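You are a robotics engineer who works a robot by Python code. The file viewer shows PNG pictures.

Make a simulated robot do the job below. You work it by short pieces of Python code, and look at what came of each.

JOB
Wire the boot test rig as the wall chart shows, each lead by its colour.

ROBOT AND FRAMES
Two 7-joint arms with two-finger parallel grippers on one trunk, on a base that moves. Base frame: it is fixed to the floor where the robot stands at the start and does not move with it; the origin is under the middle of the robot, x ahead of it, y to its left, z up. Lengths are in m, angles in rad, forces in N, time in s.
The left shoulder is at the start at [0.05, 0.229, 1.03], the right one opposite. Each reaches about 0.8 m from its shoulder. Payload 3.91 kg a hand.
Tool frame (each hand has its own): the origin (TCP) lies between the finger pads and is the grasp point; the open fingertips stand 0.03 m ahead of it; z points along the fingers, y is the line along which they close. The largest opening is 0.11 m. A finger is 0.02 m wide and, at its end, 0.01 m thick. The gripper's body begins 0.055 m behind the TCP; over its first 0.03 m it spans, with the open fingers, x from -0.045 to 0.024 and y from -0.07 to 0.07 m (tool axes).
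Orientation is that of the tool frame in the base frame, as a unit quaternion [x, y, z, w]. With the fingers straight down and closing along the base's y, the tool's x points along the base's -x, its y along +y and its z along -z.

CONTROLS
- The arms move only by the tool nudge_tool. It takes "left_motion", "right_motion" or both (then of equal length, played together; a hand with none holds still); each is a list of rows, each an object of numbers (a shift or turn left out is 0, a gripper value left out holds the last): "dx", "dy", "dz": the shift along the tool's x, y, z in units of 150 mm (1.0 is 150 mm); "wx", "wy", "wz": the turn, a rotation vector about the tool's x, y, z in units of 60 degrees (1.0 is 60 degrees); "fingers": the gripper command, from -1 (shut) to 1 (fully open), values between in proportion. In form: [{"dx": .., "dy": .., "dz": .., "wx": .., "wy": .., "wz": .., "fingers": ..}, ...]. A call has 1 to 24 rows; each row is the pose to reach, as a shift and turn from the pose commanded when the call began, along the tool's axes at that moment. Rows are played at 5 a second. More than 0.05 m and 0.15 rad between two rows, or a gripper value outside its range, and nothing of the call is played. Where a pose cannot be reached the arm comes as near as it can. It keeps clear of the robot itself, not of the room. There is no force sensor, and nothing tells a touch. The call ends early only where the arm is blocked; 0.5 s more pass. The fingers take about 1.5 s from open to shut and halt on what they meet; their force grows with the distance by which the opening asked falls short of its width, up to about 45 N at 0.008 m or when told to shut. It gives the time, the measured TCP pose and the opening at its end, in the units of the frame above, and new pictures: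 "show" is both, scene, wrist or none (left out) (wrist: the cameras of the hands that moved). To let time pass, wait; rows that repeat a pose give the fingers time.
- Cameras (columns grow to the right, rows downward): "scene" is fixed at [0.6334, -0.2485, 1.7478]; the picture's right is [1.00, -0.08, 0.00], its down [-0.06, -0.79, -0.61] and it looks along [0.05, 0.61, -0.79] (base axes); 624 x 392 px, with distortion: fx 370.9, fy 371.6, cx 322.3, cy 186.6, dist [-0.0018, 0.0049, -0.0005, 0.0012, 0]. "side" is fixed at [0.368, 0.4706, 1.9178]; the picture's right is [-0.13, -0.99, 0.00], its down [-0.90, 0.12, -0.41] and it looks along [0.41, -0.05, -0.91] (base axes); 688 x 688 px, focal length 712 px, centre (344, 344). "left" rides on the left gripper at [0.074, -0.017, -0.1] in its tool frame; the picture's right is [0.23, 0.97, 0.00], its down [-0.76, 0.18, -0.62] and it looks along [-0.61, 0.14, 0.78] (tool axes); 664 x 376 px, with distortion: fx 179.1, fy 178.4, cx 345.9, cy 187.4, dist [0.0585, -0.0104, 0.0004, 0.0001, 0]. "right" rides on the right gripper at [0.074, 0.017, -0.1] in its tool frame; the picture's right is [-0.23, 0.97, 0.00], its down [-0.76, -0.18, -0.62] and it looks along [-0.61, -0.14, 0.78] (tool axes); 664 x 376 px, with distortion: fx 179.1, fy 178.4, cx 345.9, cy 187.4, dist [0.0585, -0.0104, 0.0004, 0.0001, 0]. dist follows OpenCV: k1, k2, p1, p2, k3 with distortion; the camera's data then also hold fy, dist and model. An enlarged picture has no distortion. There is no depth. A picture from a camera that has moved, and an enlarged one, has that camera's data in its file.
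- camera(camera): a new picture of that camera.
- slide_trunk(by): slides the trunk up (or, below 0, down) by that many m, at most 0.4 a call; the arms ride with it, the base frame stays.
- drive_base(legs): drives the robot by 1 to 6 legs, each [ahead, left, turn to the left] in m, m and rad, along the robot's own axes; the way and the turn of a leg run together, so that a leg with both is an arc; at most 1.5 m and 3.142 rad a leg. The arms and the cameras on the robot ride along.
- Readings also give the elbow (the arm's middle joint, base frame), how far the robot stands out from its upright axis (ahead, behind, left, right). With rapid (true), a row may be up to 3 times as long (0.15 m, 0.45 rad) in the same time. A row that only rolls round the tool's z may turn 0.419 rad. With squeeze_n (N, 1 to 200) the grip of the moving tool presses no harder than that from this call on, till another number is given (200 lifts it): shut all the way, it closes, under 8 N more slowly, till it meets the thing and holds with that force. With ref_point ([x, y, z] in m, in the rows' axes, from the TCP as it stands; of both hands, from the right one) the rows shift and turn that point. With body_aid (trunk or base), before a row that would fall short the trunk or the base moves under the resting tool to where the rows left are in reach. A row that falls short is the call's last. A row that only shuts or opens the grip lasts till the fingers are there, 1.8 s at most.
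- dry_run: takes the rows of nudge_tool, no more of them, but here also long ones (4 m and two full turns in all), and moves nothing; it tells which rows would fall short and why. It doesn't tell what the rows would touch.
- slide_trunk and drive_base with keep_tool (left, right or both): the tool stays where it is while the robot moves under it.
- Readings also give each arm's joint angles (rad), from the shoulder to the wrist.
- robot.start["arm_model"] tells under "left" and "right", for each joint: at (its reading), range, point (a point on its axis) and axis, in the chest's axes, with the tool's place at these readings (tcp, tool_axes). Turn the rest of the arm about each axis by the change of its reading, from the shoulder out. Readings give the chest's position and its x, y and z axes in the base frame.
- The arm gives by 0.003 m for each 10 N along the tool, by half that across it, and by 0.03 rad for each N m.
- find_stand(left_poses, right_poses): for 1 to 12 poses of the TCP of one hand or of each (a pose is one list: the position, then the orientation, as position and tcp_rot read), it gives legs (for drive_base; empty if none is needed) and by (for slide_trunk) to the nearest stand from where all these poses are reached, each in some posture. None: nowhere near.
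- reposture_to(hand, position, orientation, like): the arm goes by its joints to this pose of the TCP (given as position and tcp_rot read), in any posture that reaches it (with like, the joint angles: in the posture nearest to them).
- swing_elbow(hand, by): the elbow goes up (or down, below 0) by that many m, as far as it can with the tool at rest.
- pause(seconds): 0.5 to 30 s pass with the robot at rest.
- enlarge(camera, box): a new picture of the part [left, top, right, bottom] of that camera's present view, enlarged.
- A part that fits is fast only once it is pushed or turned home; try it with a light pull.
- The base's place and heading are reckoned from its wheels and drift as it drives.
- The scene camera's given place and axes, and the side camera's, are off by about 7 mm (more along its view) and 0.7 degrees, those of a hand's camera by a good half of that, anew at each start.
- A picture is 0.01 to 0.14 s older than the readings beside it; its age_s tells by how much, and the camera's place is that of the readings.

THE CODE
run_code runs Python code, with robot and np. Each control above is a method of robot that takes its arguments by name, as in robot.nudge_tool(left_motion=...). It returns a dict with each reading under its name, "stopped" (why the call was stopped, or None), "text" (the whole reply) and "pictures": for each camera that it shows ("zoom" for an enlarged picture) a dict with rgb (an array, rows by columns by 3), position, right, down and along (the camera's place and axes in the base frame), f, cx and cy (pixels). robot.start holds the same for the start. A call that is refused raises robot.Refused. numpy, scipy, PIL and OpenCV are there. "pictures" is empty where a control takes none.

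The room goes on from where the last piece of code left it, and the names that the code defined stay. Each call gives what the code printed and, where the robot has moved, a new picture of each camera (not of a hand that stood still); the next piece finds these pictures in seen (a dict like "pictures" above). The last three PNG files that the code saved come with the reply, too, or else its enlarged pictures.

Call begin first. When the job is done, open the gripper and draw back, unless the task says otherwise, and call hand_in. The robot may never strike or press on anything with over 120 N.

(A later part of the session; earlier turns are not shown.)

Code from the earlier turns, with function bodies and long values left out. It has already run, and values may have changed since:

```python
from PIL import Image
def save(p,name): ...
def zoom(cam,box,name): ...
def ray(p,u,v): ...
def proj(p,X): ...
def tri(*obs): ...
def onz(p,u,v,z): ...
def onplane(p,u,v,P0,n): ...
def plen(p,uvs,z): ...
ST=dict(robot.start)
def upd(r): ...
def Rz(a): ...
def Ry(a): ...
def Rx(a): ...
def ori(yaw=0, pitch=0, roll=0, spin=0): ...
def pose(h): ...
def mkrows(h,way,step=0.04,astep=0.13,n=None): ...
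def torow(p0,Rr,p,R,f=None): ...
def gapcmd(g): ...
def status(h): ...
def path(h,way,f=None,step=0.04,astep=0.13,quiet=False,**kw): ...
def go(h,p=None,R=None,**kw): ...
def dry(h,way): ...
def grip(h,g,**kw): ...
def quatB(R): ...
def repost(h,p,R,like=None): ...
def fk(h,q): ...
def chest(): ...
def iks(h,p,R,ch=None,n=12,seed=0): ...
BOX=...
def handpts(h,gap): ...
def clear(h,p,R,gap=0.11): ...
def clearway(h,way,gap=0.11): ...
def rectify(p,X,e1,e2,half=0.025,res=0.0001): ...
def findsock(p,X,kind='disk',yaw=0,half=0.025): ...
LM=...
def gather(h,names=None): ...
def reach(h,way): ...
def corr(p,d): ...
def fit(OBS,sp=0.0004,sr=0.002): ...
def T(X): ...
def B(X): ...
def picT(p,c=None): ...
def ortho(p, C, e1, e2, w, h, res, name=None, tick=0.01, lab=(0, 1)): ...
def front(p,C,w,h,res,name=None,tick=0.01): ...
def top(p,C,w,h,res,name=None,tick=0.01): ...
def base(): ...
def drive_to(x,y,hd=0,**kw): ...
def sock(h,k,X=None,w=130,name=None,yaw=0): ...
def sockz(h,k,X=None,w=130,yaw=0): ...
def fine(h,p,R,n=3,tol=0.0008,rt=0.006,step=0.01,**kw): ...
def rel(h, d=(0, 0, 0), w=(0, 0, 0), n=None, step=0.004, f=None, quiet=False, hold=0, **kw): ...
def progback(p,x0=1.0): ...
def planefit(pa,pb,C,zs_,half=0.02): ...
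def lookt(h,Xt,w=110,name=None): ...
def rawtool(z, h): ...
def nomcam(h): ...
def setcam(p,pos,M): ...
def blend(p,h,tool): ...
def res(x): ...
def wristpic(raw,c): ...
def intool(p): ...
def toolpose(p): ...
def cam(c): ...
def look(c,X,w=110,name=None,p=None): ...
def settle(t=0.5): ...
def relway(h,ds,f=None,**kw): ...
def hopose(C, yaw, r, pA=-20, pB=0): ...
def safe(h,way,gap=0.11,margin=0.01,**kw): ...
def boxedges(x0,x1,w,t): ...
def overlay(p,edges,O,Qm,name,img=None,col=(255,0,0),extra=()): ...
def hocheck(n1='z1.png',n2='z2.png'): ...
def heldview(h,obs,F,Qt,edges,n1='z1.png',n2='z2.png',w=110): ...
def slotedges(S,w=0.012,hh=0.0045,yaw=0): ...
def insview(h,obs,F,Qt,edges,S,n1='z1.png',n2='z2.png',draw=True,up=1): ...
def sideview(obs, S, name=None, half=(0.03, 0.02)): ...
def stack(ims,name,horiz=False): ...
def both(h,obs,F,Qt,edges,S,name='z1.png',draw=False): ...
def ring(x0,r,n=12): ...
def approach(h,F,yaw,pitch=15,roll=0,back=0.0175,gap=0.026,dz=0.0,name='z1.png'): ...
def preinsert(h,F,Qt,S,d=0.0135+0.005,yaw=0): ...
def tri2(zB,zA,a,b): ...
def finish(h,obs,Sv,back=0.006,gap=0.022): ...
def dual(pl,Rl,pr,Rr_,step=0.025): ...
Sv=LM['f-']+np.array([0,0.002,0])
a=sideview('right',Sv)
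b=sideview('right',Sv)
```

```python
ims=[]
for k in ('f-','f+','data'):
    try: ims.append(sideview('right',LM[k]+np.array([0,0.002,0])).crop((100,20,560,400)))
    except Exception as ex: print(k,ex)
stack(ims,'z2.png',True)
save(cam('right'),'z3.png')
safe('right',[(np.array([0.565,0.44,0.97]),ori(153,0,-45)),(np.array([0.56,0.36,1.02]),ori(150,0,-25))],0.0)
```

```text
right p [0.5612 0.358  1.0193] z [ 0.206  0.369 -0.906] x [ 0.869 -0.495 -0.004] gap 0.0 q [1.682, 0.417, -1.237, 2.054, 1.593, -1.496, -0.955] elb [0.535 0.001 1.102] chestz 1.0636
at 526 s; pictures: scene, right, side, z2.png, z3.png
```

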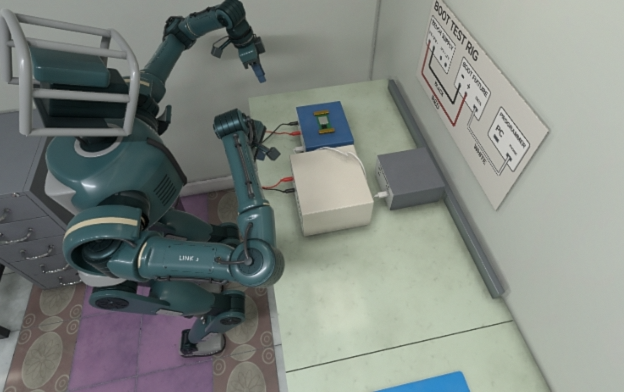

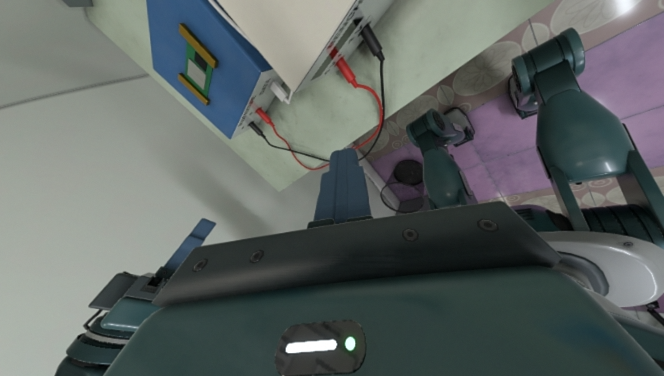

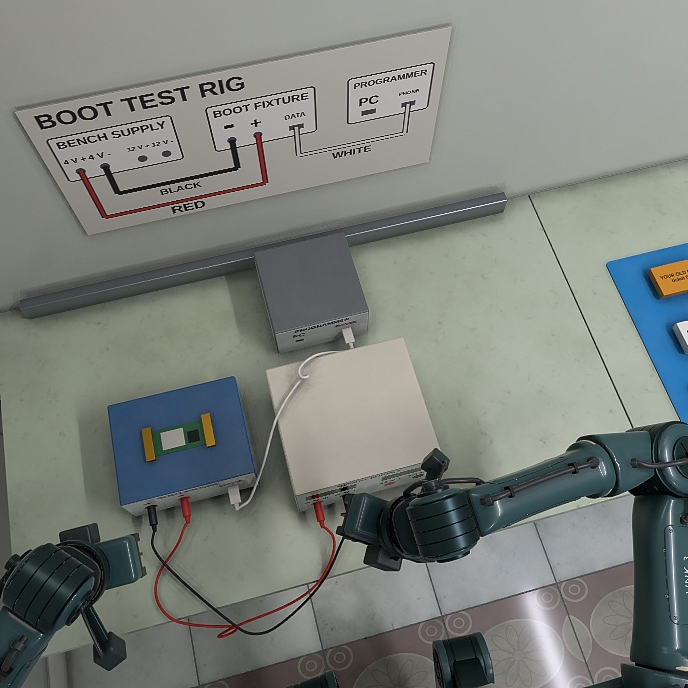

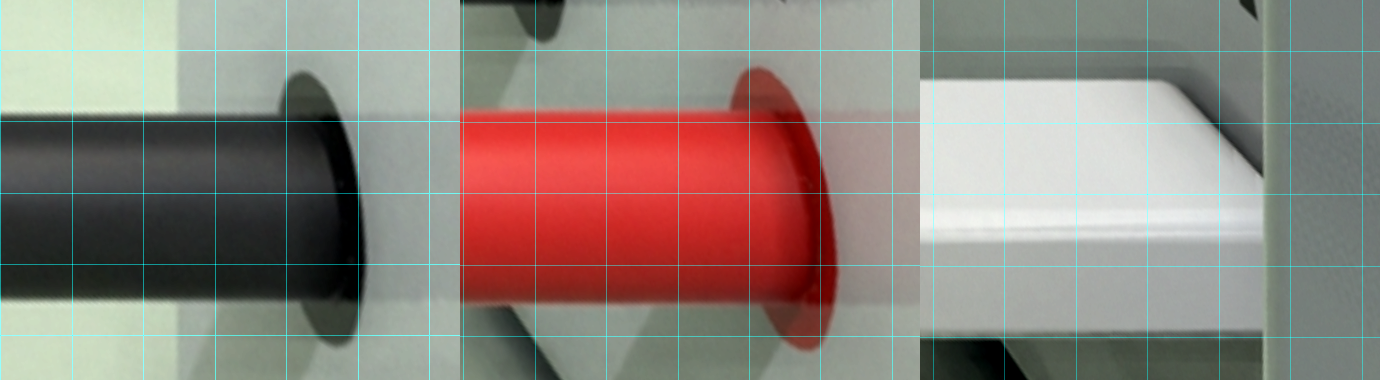

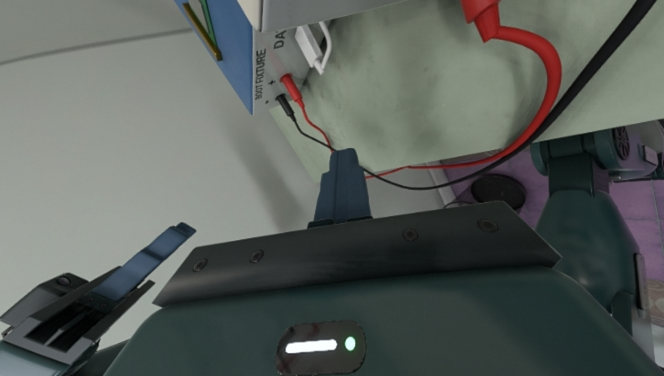

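```python
z=look('right',(LM['4+']+LM['4-'])/2-np.array([0.01,0,0]),120,'z1.png')
safe('right',[(np.array([0.56,0.15,1.06]),ori(90,10))],0.0)
for h in ('left','right'):
    upd(robot.nudge_tool(**{h+'_motion':[{'fingers':1}]*3}))
settle(1.0)
status('left');status('right')
r=robot.enlarge(camera='side',box=[260,290,400,380])['pictures']['zoom'];Image.fromarray(r['rgb']).save('z2.png')
r=robot.enlarge(camera='scene',box=[350,165,420,215])['pictures']['zoom'];Image.fromarray(r['rgb']).save('z3.png')
```

```text
right p [0.5578 0.1524 1.0605] z [-0.002  0.171 -0.985] x [-0.003 -0.985 -0.171] gap 0.0 q [1.787, 0.918, -1.176, 2.011, 2.026, -1.852, -0.335] elb [ 0.446 -0.126  1.113] chestz 1.062
left p [0.5975 0.6576 1.0602] z [ 0.259  0.005 -0.966] x [-0.966  0.001 -0.259] gap 0.1099 q [1.815, 1.211, -1.218, 2.009, 1.71, -1.883, 0.815] elb [0.369 0.849 1.1  ] chestz 1.062
right p [0.5578 0.1524 1.0604] z [-0.003  0.17  -0.985] x [ 0.    -0.986 -0.17 ] gap 0.1101 q [1.787, 0.918, -1.176, 2.011, 2.025, -1.852, -0.337] elb [ 0.446 -0.128  1.112] chestz 1.062
at 533 s; pictures: scene, right, left, side, z1.png, z2.png, z3.png
```

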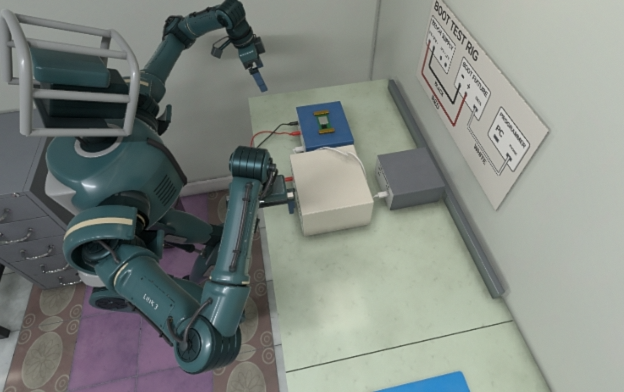

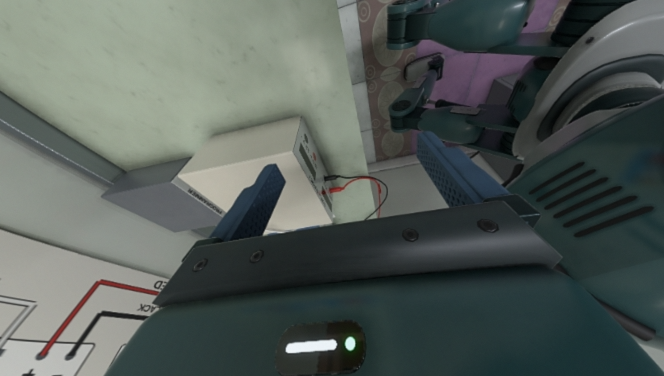

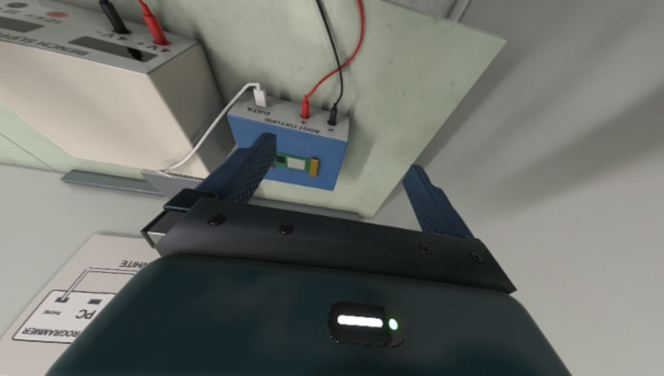

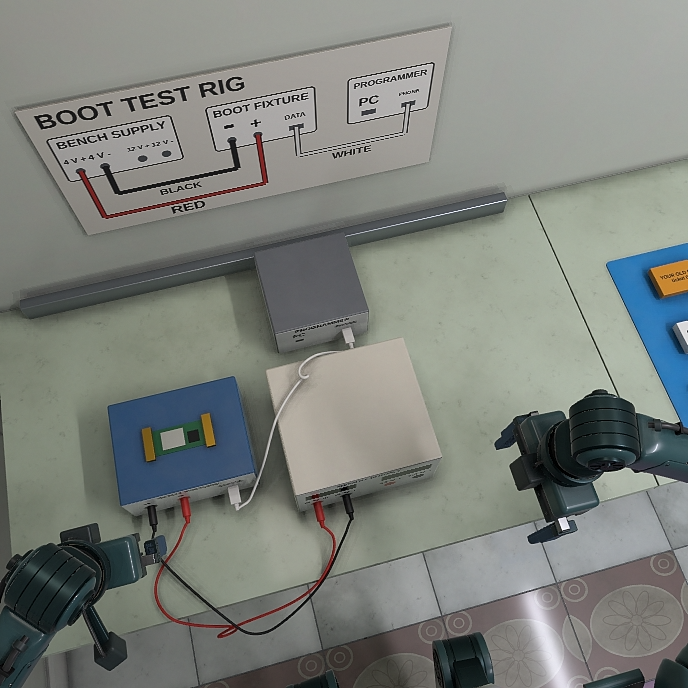

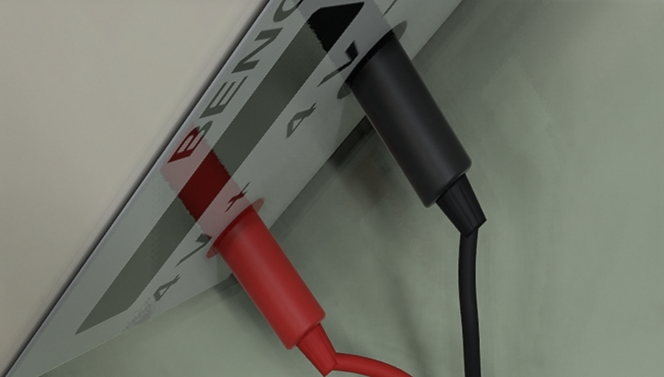

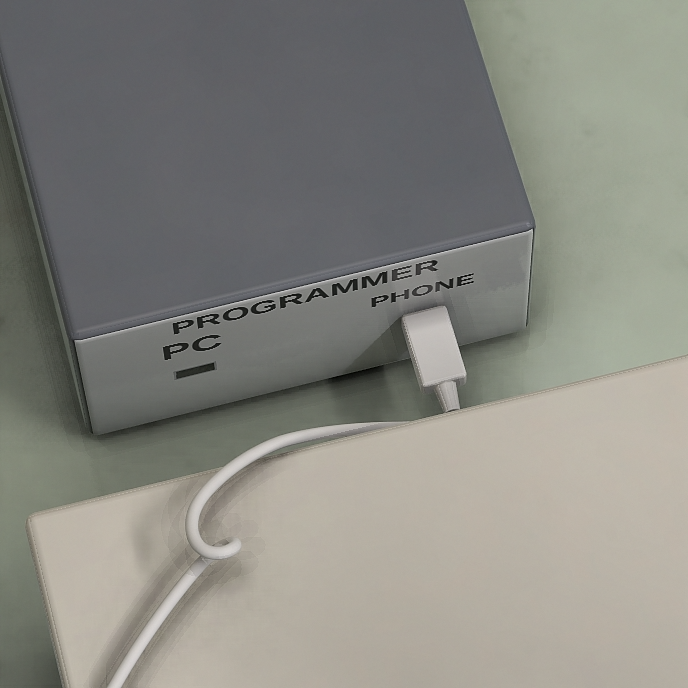

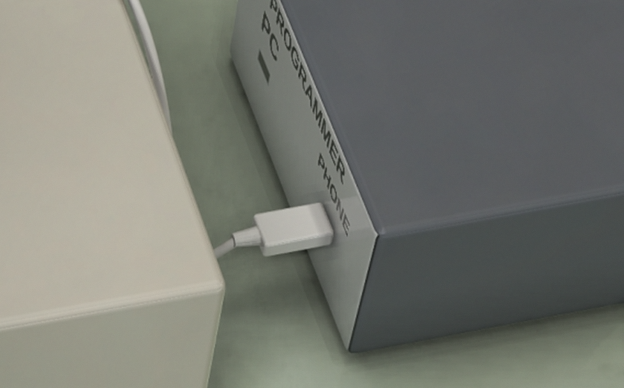

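```python
s0=robot.start['pictures']['side'];s1=robot.camera(camera='side')['pictures']['side']
Image.fromarray(np.hstack([s0['rgb'],s1['rgb']])).save('z1.png')
import cv2
def subpix(box):
    l,t,r_,b=box
    a=cv2.resize(s0['rgb'][t:b,l:r_],None,fx=4,fy=4,interpolation=cv2.INTER_CUBIC)
    c=cv2.resize(s1['rgb'][t:b,l:r_],None,fx=4,fy=4,interpolation=cv2.INTER_CUBIC)
    return np.hstack([a,c])
Image.fromarray(subpix((235,215,395,385))).save('z2.png')
a=robot.enlarge(camera='side',box=[10,20,460,250])['pictures']['zoom']['rgb']
b=robot.enlarge(camera='side',box=[110,440,450,560])['pictures']['zoom']['rgb']
print(a.shape,b.shape)
Image.fromarray(np.hstack([a,b]) if a.shape[0]==b.shape[0] else np.vstack([a,b])).save('z3.png')
```

```text
(688, 688, 3) (688, 688, 3)
at 533 s; pictures: z1.png, z2.png, z3.png
```

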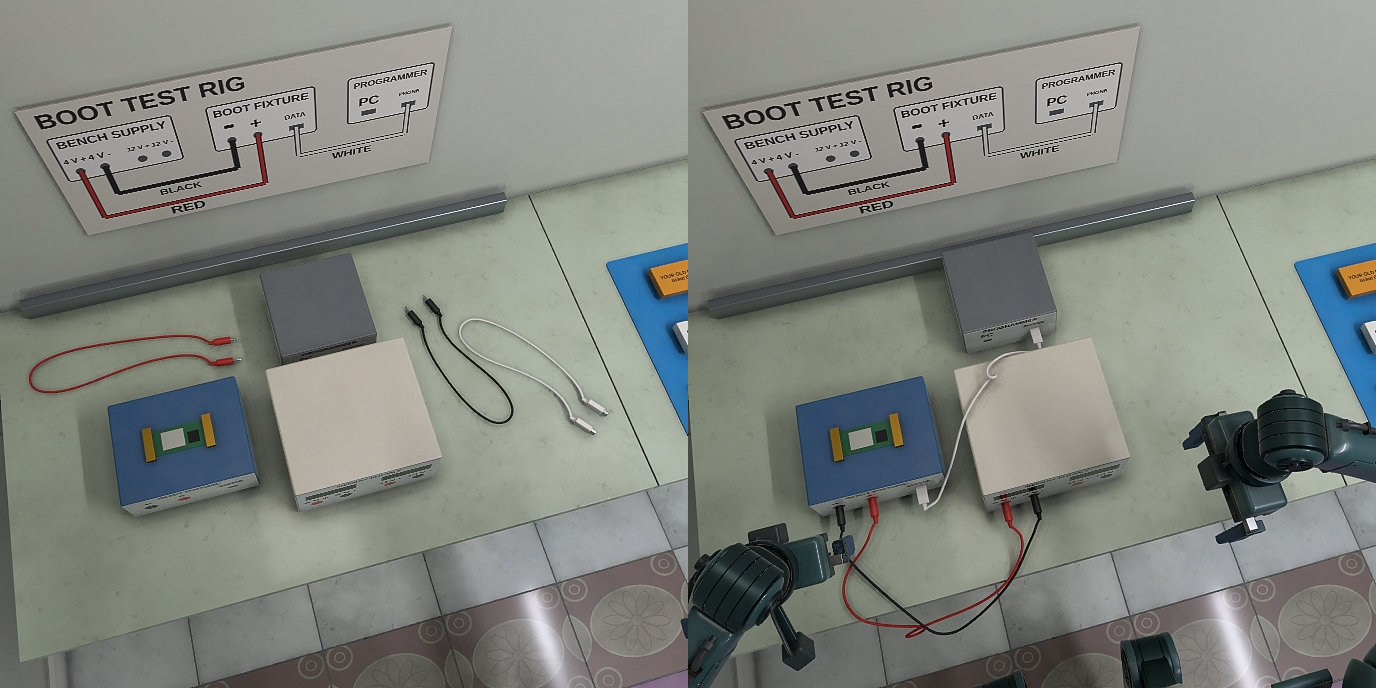

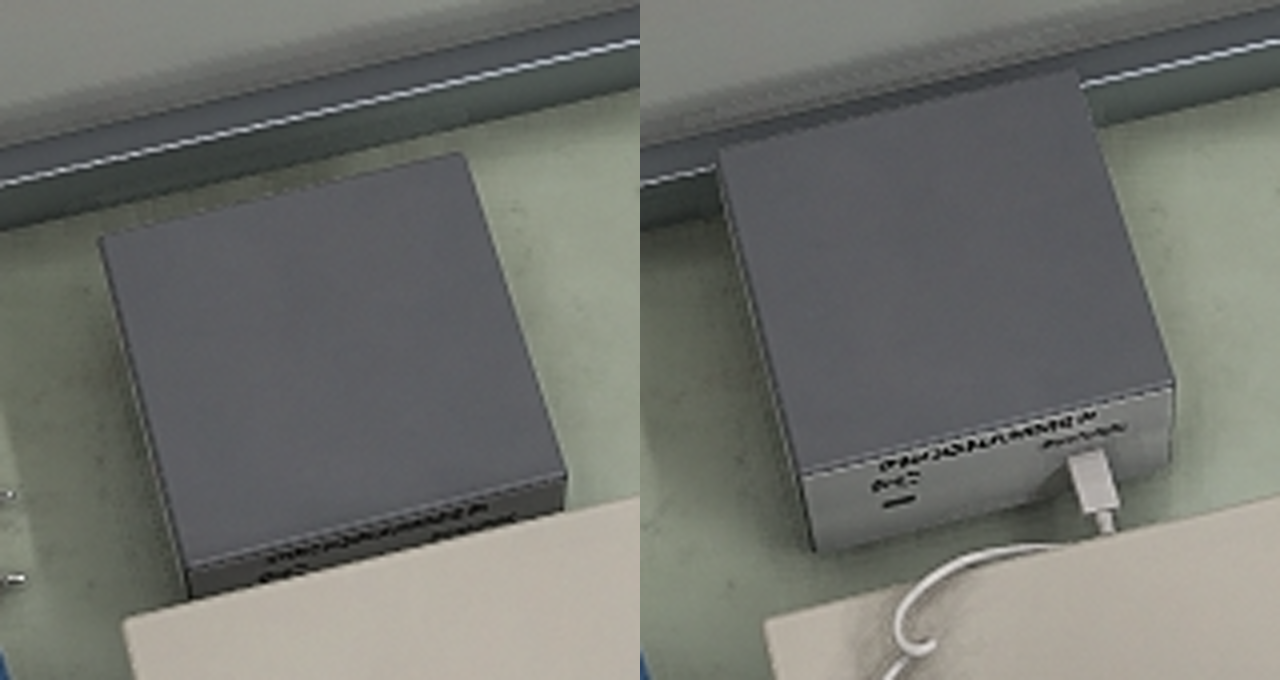

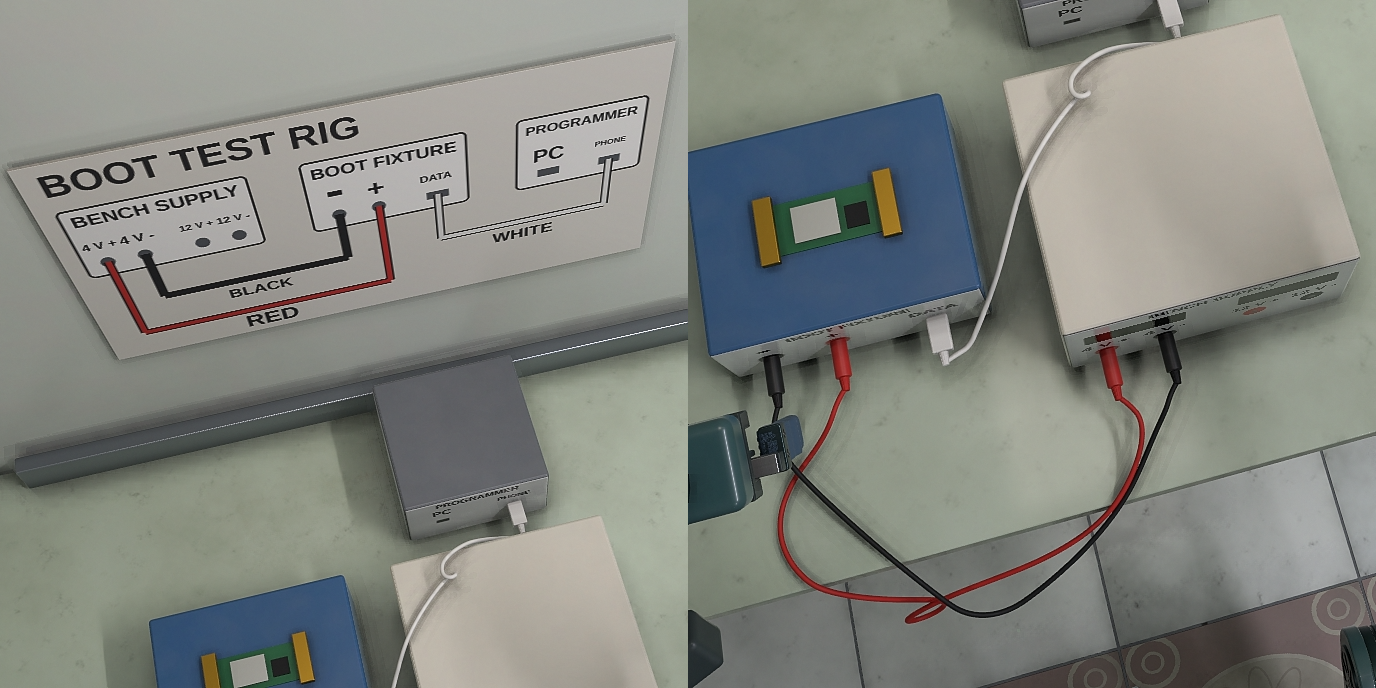

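```python
print(BOX)
def bp(p,u,v,z):
    d=np.array(p['along'])+np.array(p['right'])*(u-p['cx'])/p['f']+np.array(p['down'])*(v-p['cy'])/p['f']
    o=np.array(p['position']);return o+d*(z-o[2])/d[2]
c0=[(100,240),(464,153),(566,473),(187,567)];c1=[(79,153),(437,68),(533,381),(164,473)]
for a,b in zip(c0,c1):
    A=bp(s0,235+a[0]/4,215+a[1]/4,0.88);B=bp(s0,235+b[0]/4,215+b[1]/4,0.88);print(B-A,np.linalg.norm(B-A))
print(base(),ST['stands out'])
```

```text
{'sup': [0.645, 0.846, 0.21, 0.43, 0.921], 'fix': [0.703, 0.862, 0.477, 0.678, 0.886], 'fixtop': [0.755, 0.82, 0.51, 0.64, 0.905], 'prog': [0.9157, 1.07, 0.243, 0.403, 0.886], 'duct': [1.09, 1.2, -0.08, 0.83, 0.85], 'wall': [1.12, 1.3, -2, 2, 2.5]}
[0.0434 0.0054 0.    ] 0.04369427759753592
[0.0437 0.0059 0.    ] 0.04404767852985515
[0.0428 0.0073 0.    ] 0.04338926209063824
[0.0422 0.0053 0.    ] 0.042531155082468894
[ 0.1978  0.3383 -0.0004] [0.429, 0.295, 0.58, 0.532]
at 533 s; pictures: none, as the robot has not moved
```

```python
safe('left',[(np.array([0.56,0.70,1.11]),ori(0,15))],0.11)
safe('right',[(np.array([0.54,0.10,1.11]),ori(90,10))],0.11)
settle(8)
b=robot.enlarge(camera='side',box=[110,310,450,650])['pictures']['zoom']['rgb'];Image.fromarray(b).save('z1.png')
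a=robot.enlarge(camera='side',box=[140,470,260,530])['pictures']['zoom']['rgb']
c=robot.enlarge(camera='side',box=[290,470,380,530])['pictures']['zoom']['rgb']
Image.fromarray(np.hstack([a,c])).save('z2.png')
```

```text
left p [0.5623 0.7001 1.113 ] z [ 0.256 -0.004 -0.967] x [-0.967 -0.002 -0.256] gap 0.1099 q [1.991, 1.299, -1.216, 1.946, 1.82, -2.019, 0.714] elb [0.341 0.864 1.106] chestz 1.0622
right p [0.5391 0.1    1.1102] z [ 0.007  0.173 -0.985] x [-0.005 -0.985 -0.173] gap 0.1101 q [1.967, 1.045, -1.218, 1.955, 2.155, -1.95, -0.438] elb [ 0.407 -0.149  1.133] chestz 1.0626
at 543 s; pictures: scene, right, left, side, z1.png, z2.png
```

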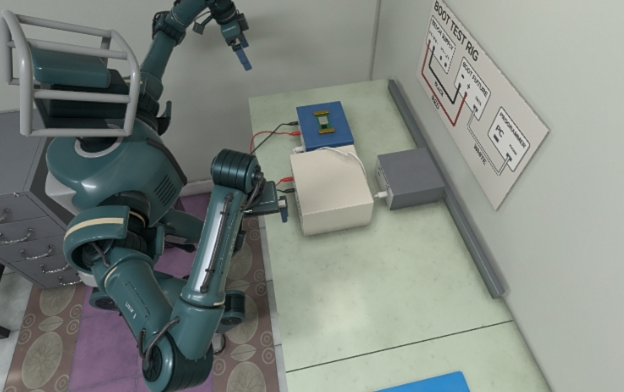

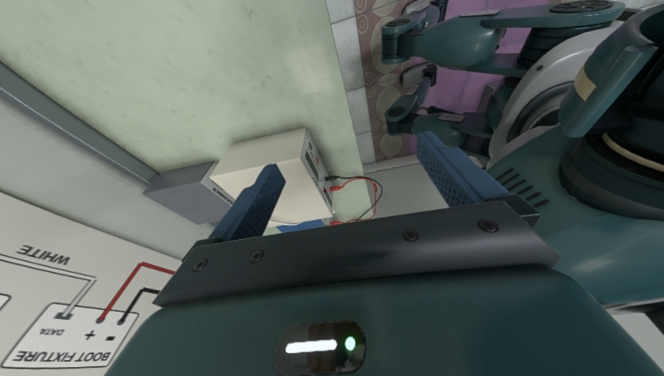

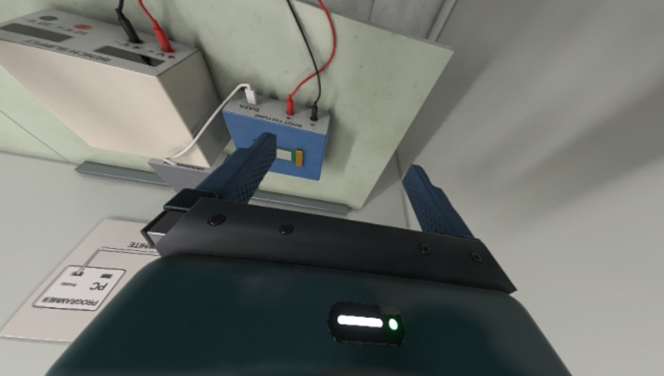

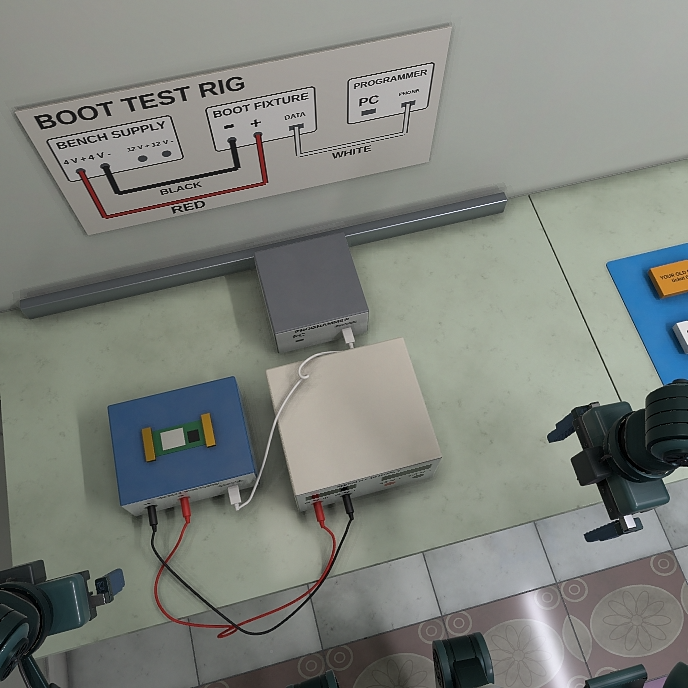

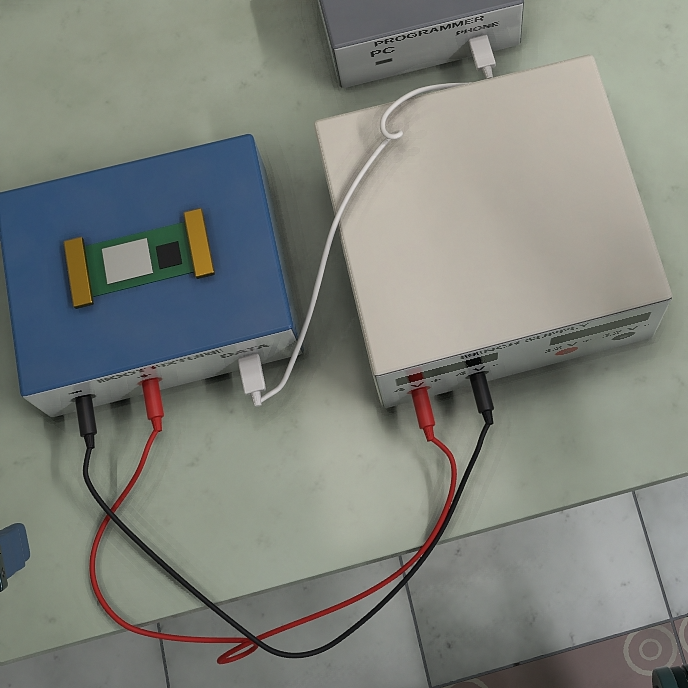

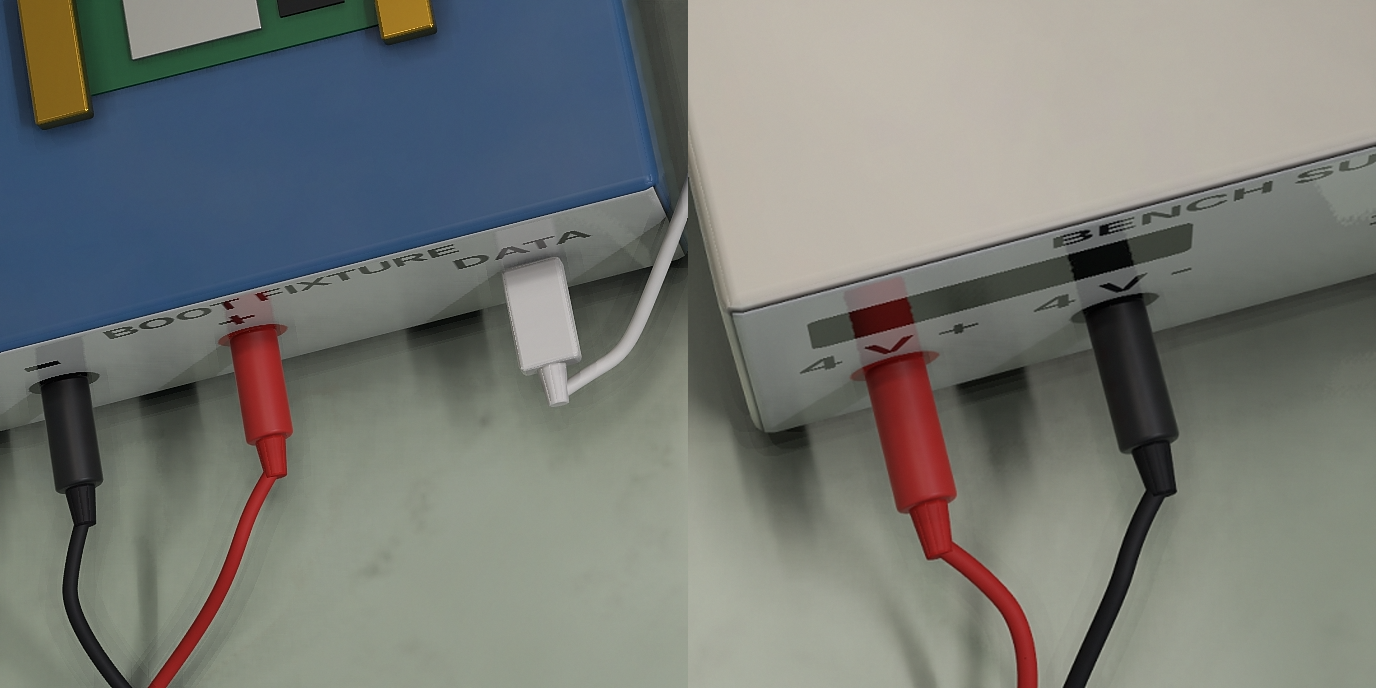

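Request:
hand_in()

```text
Handed in.
```

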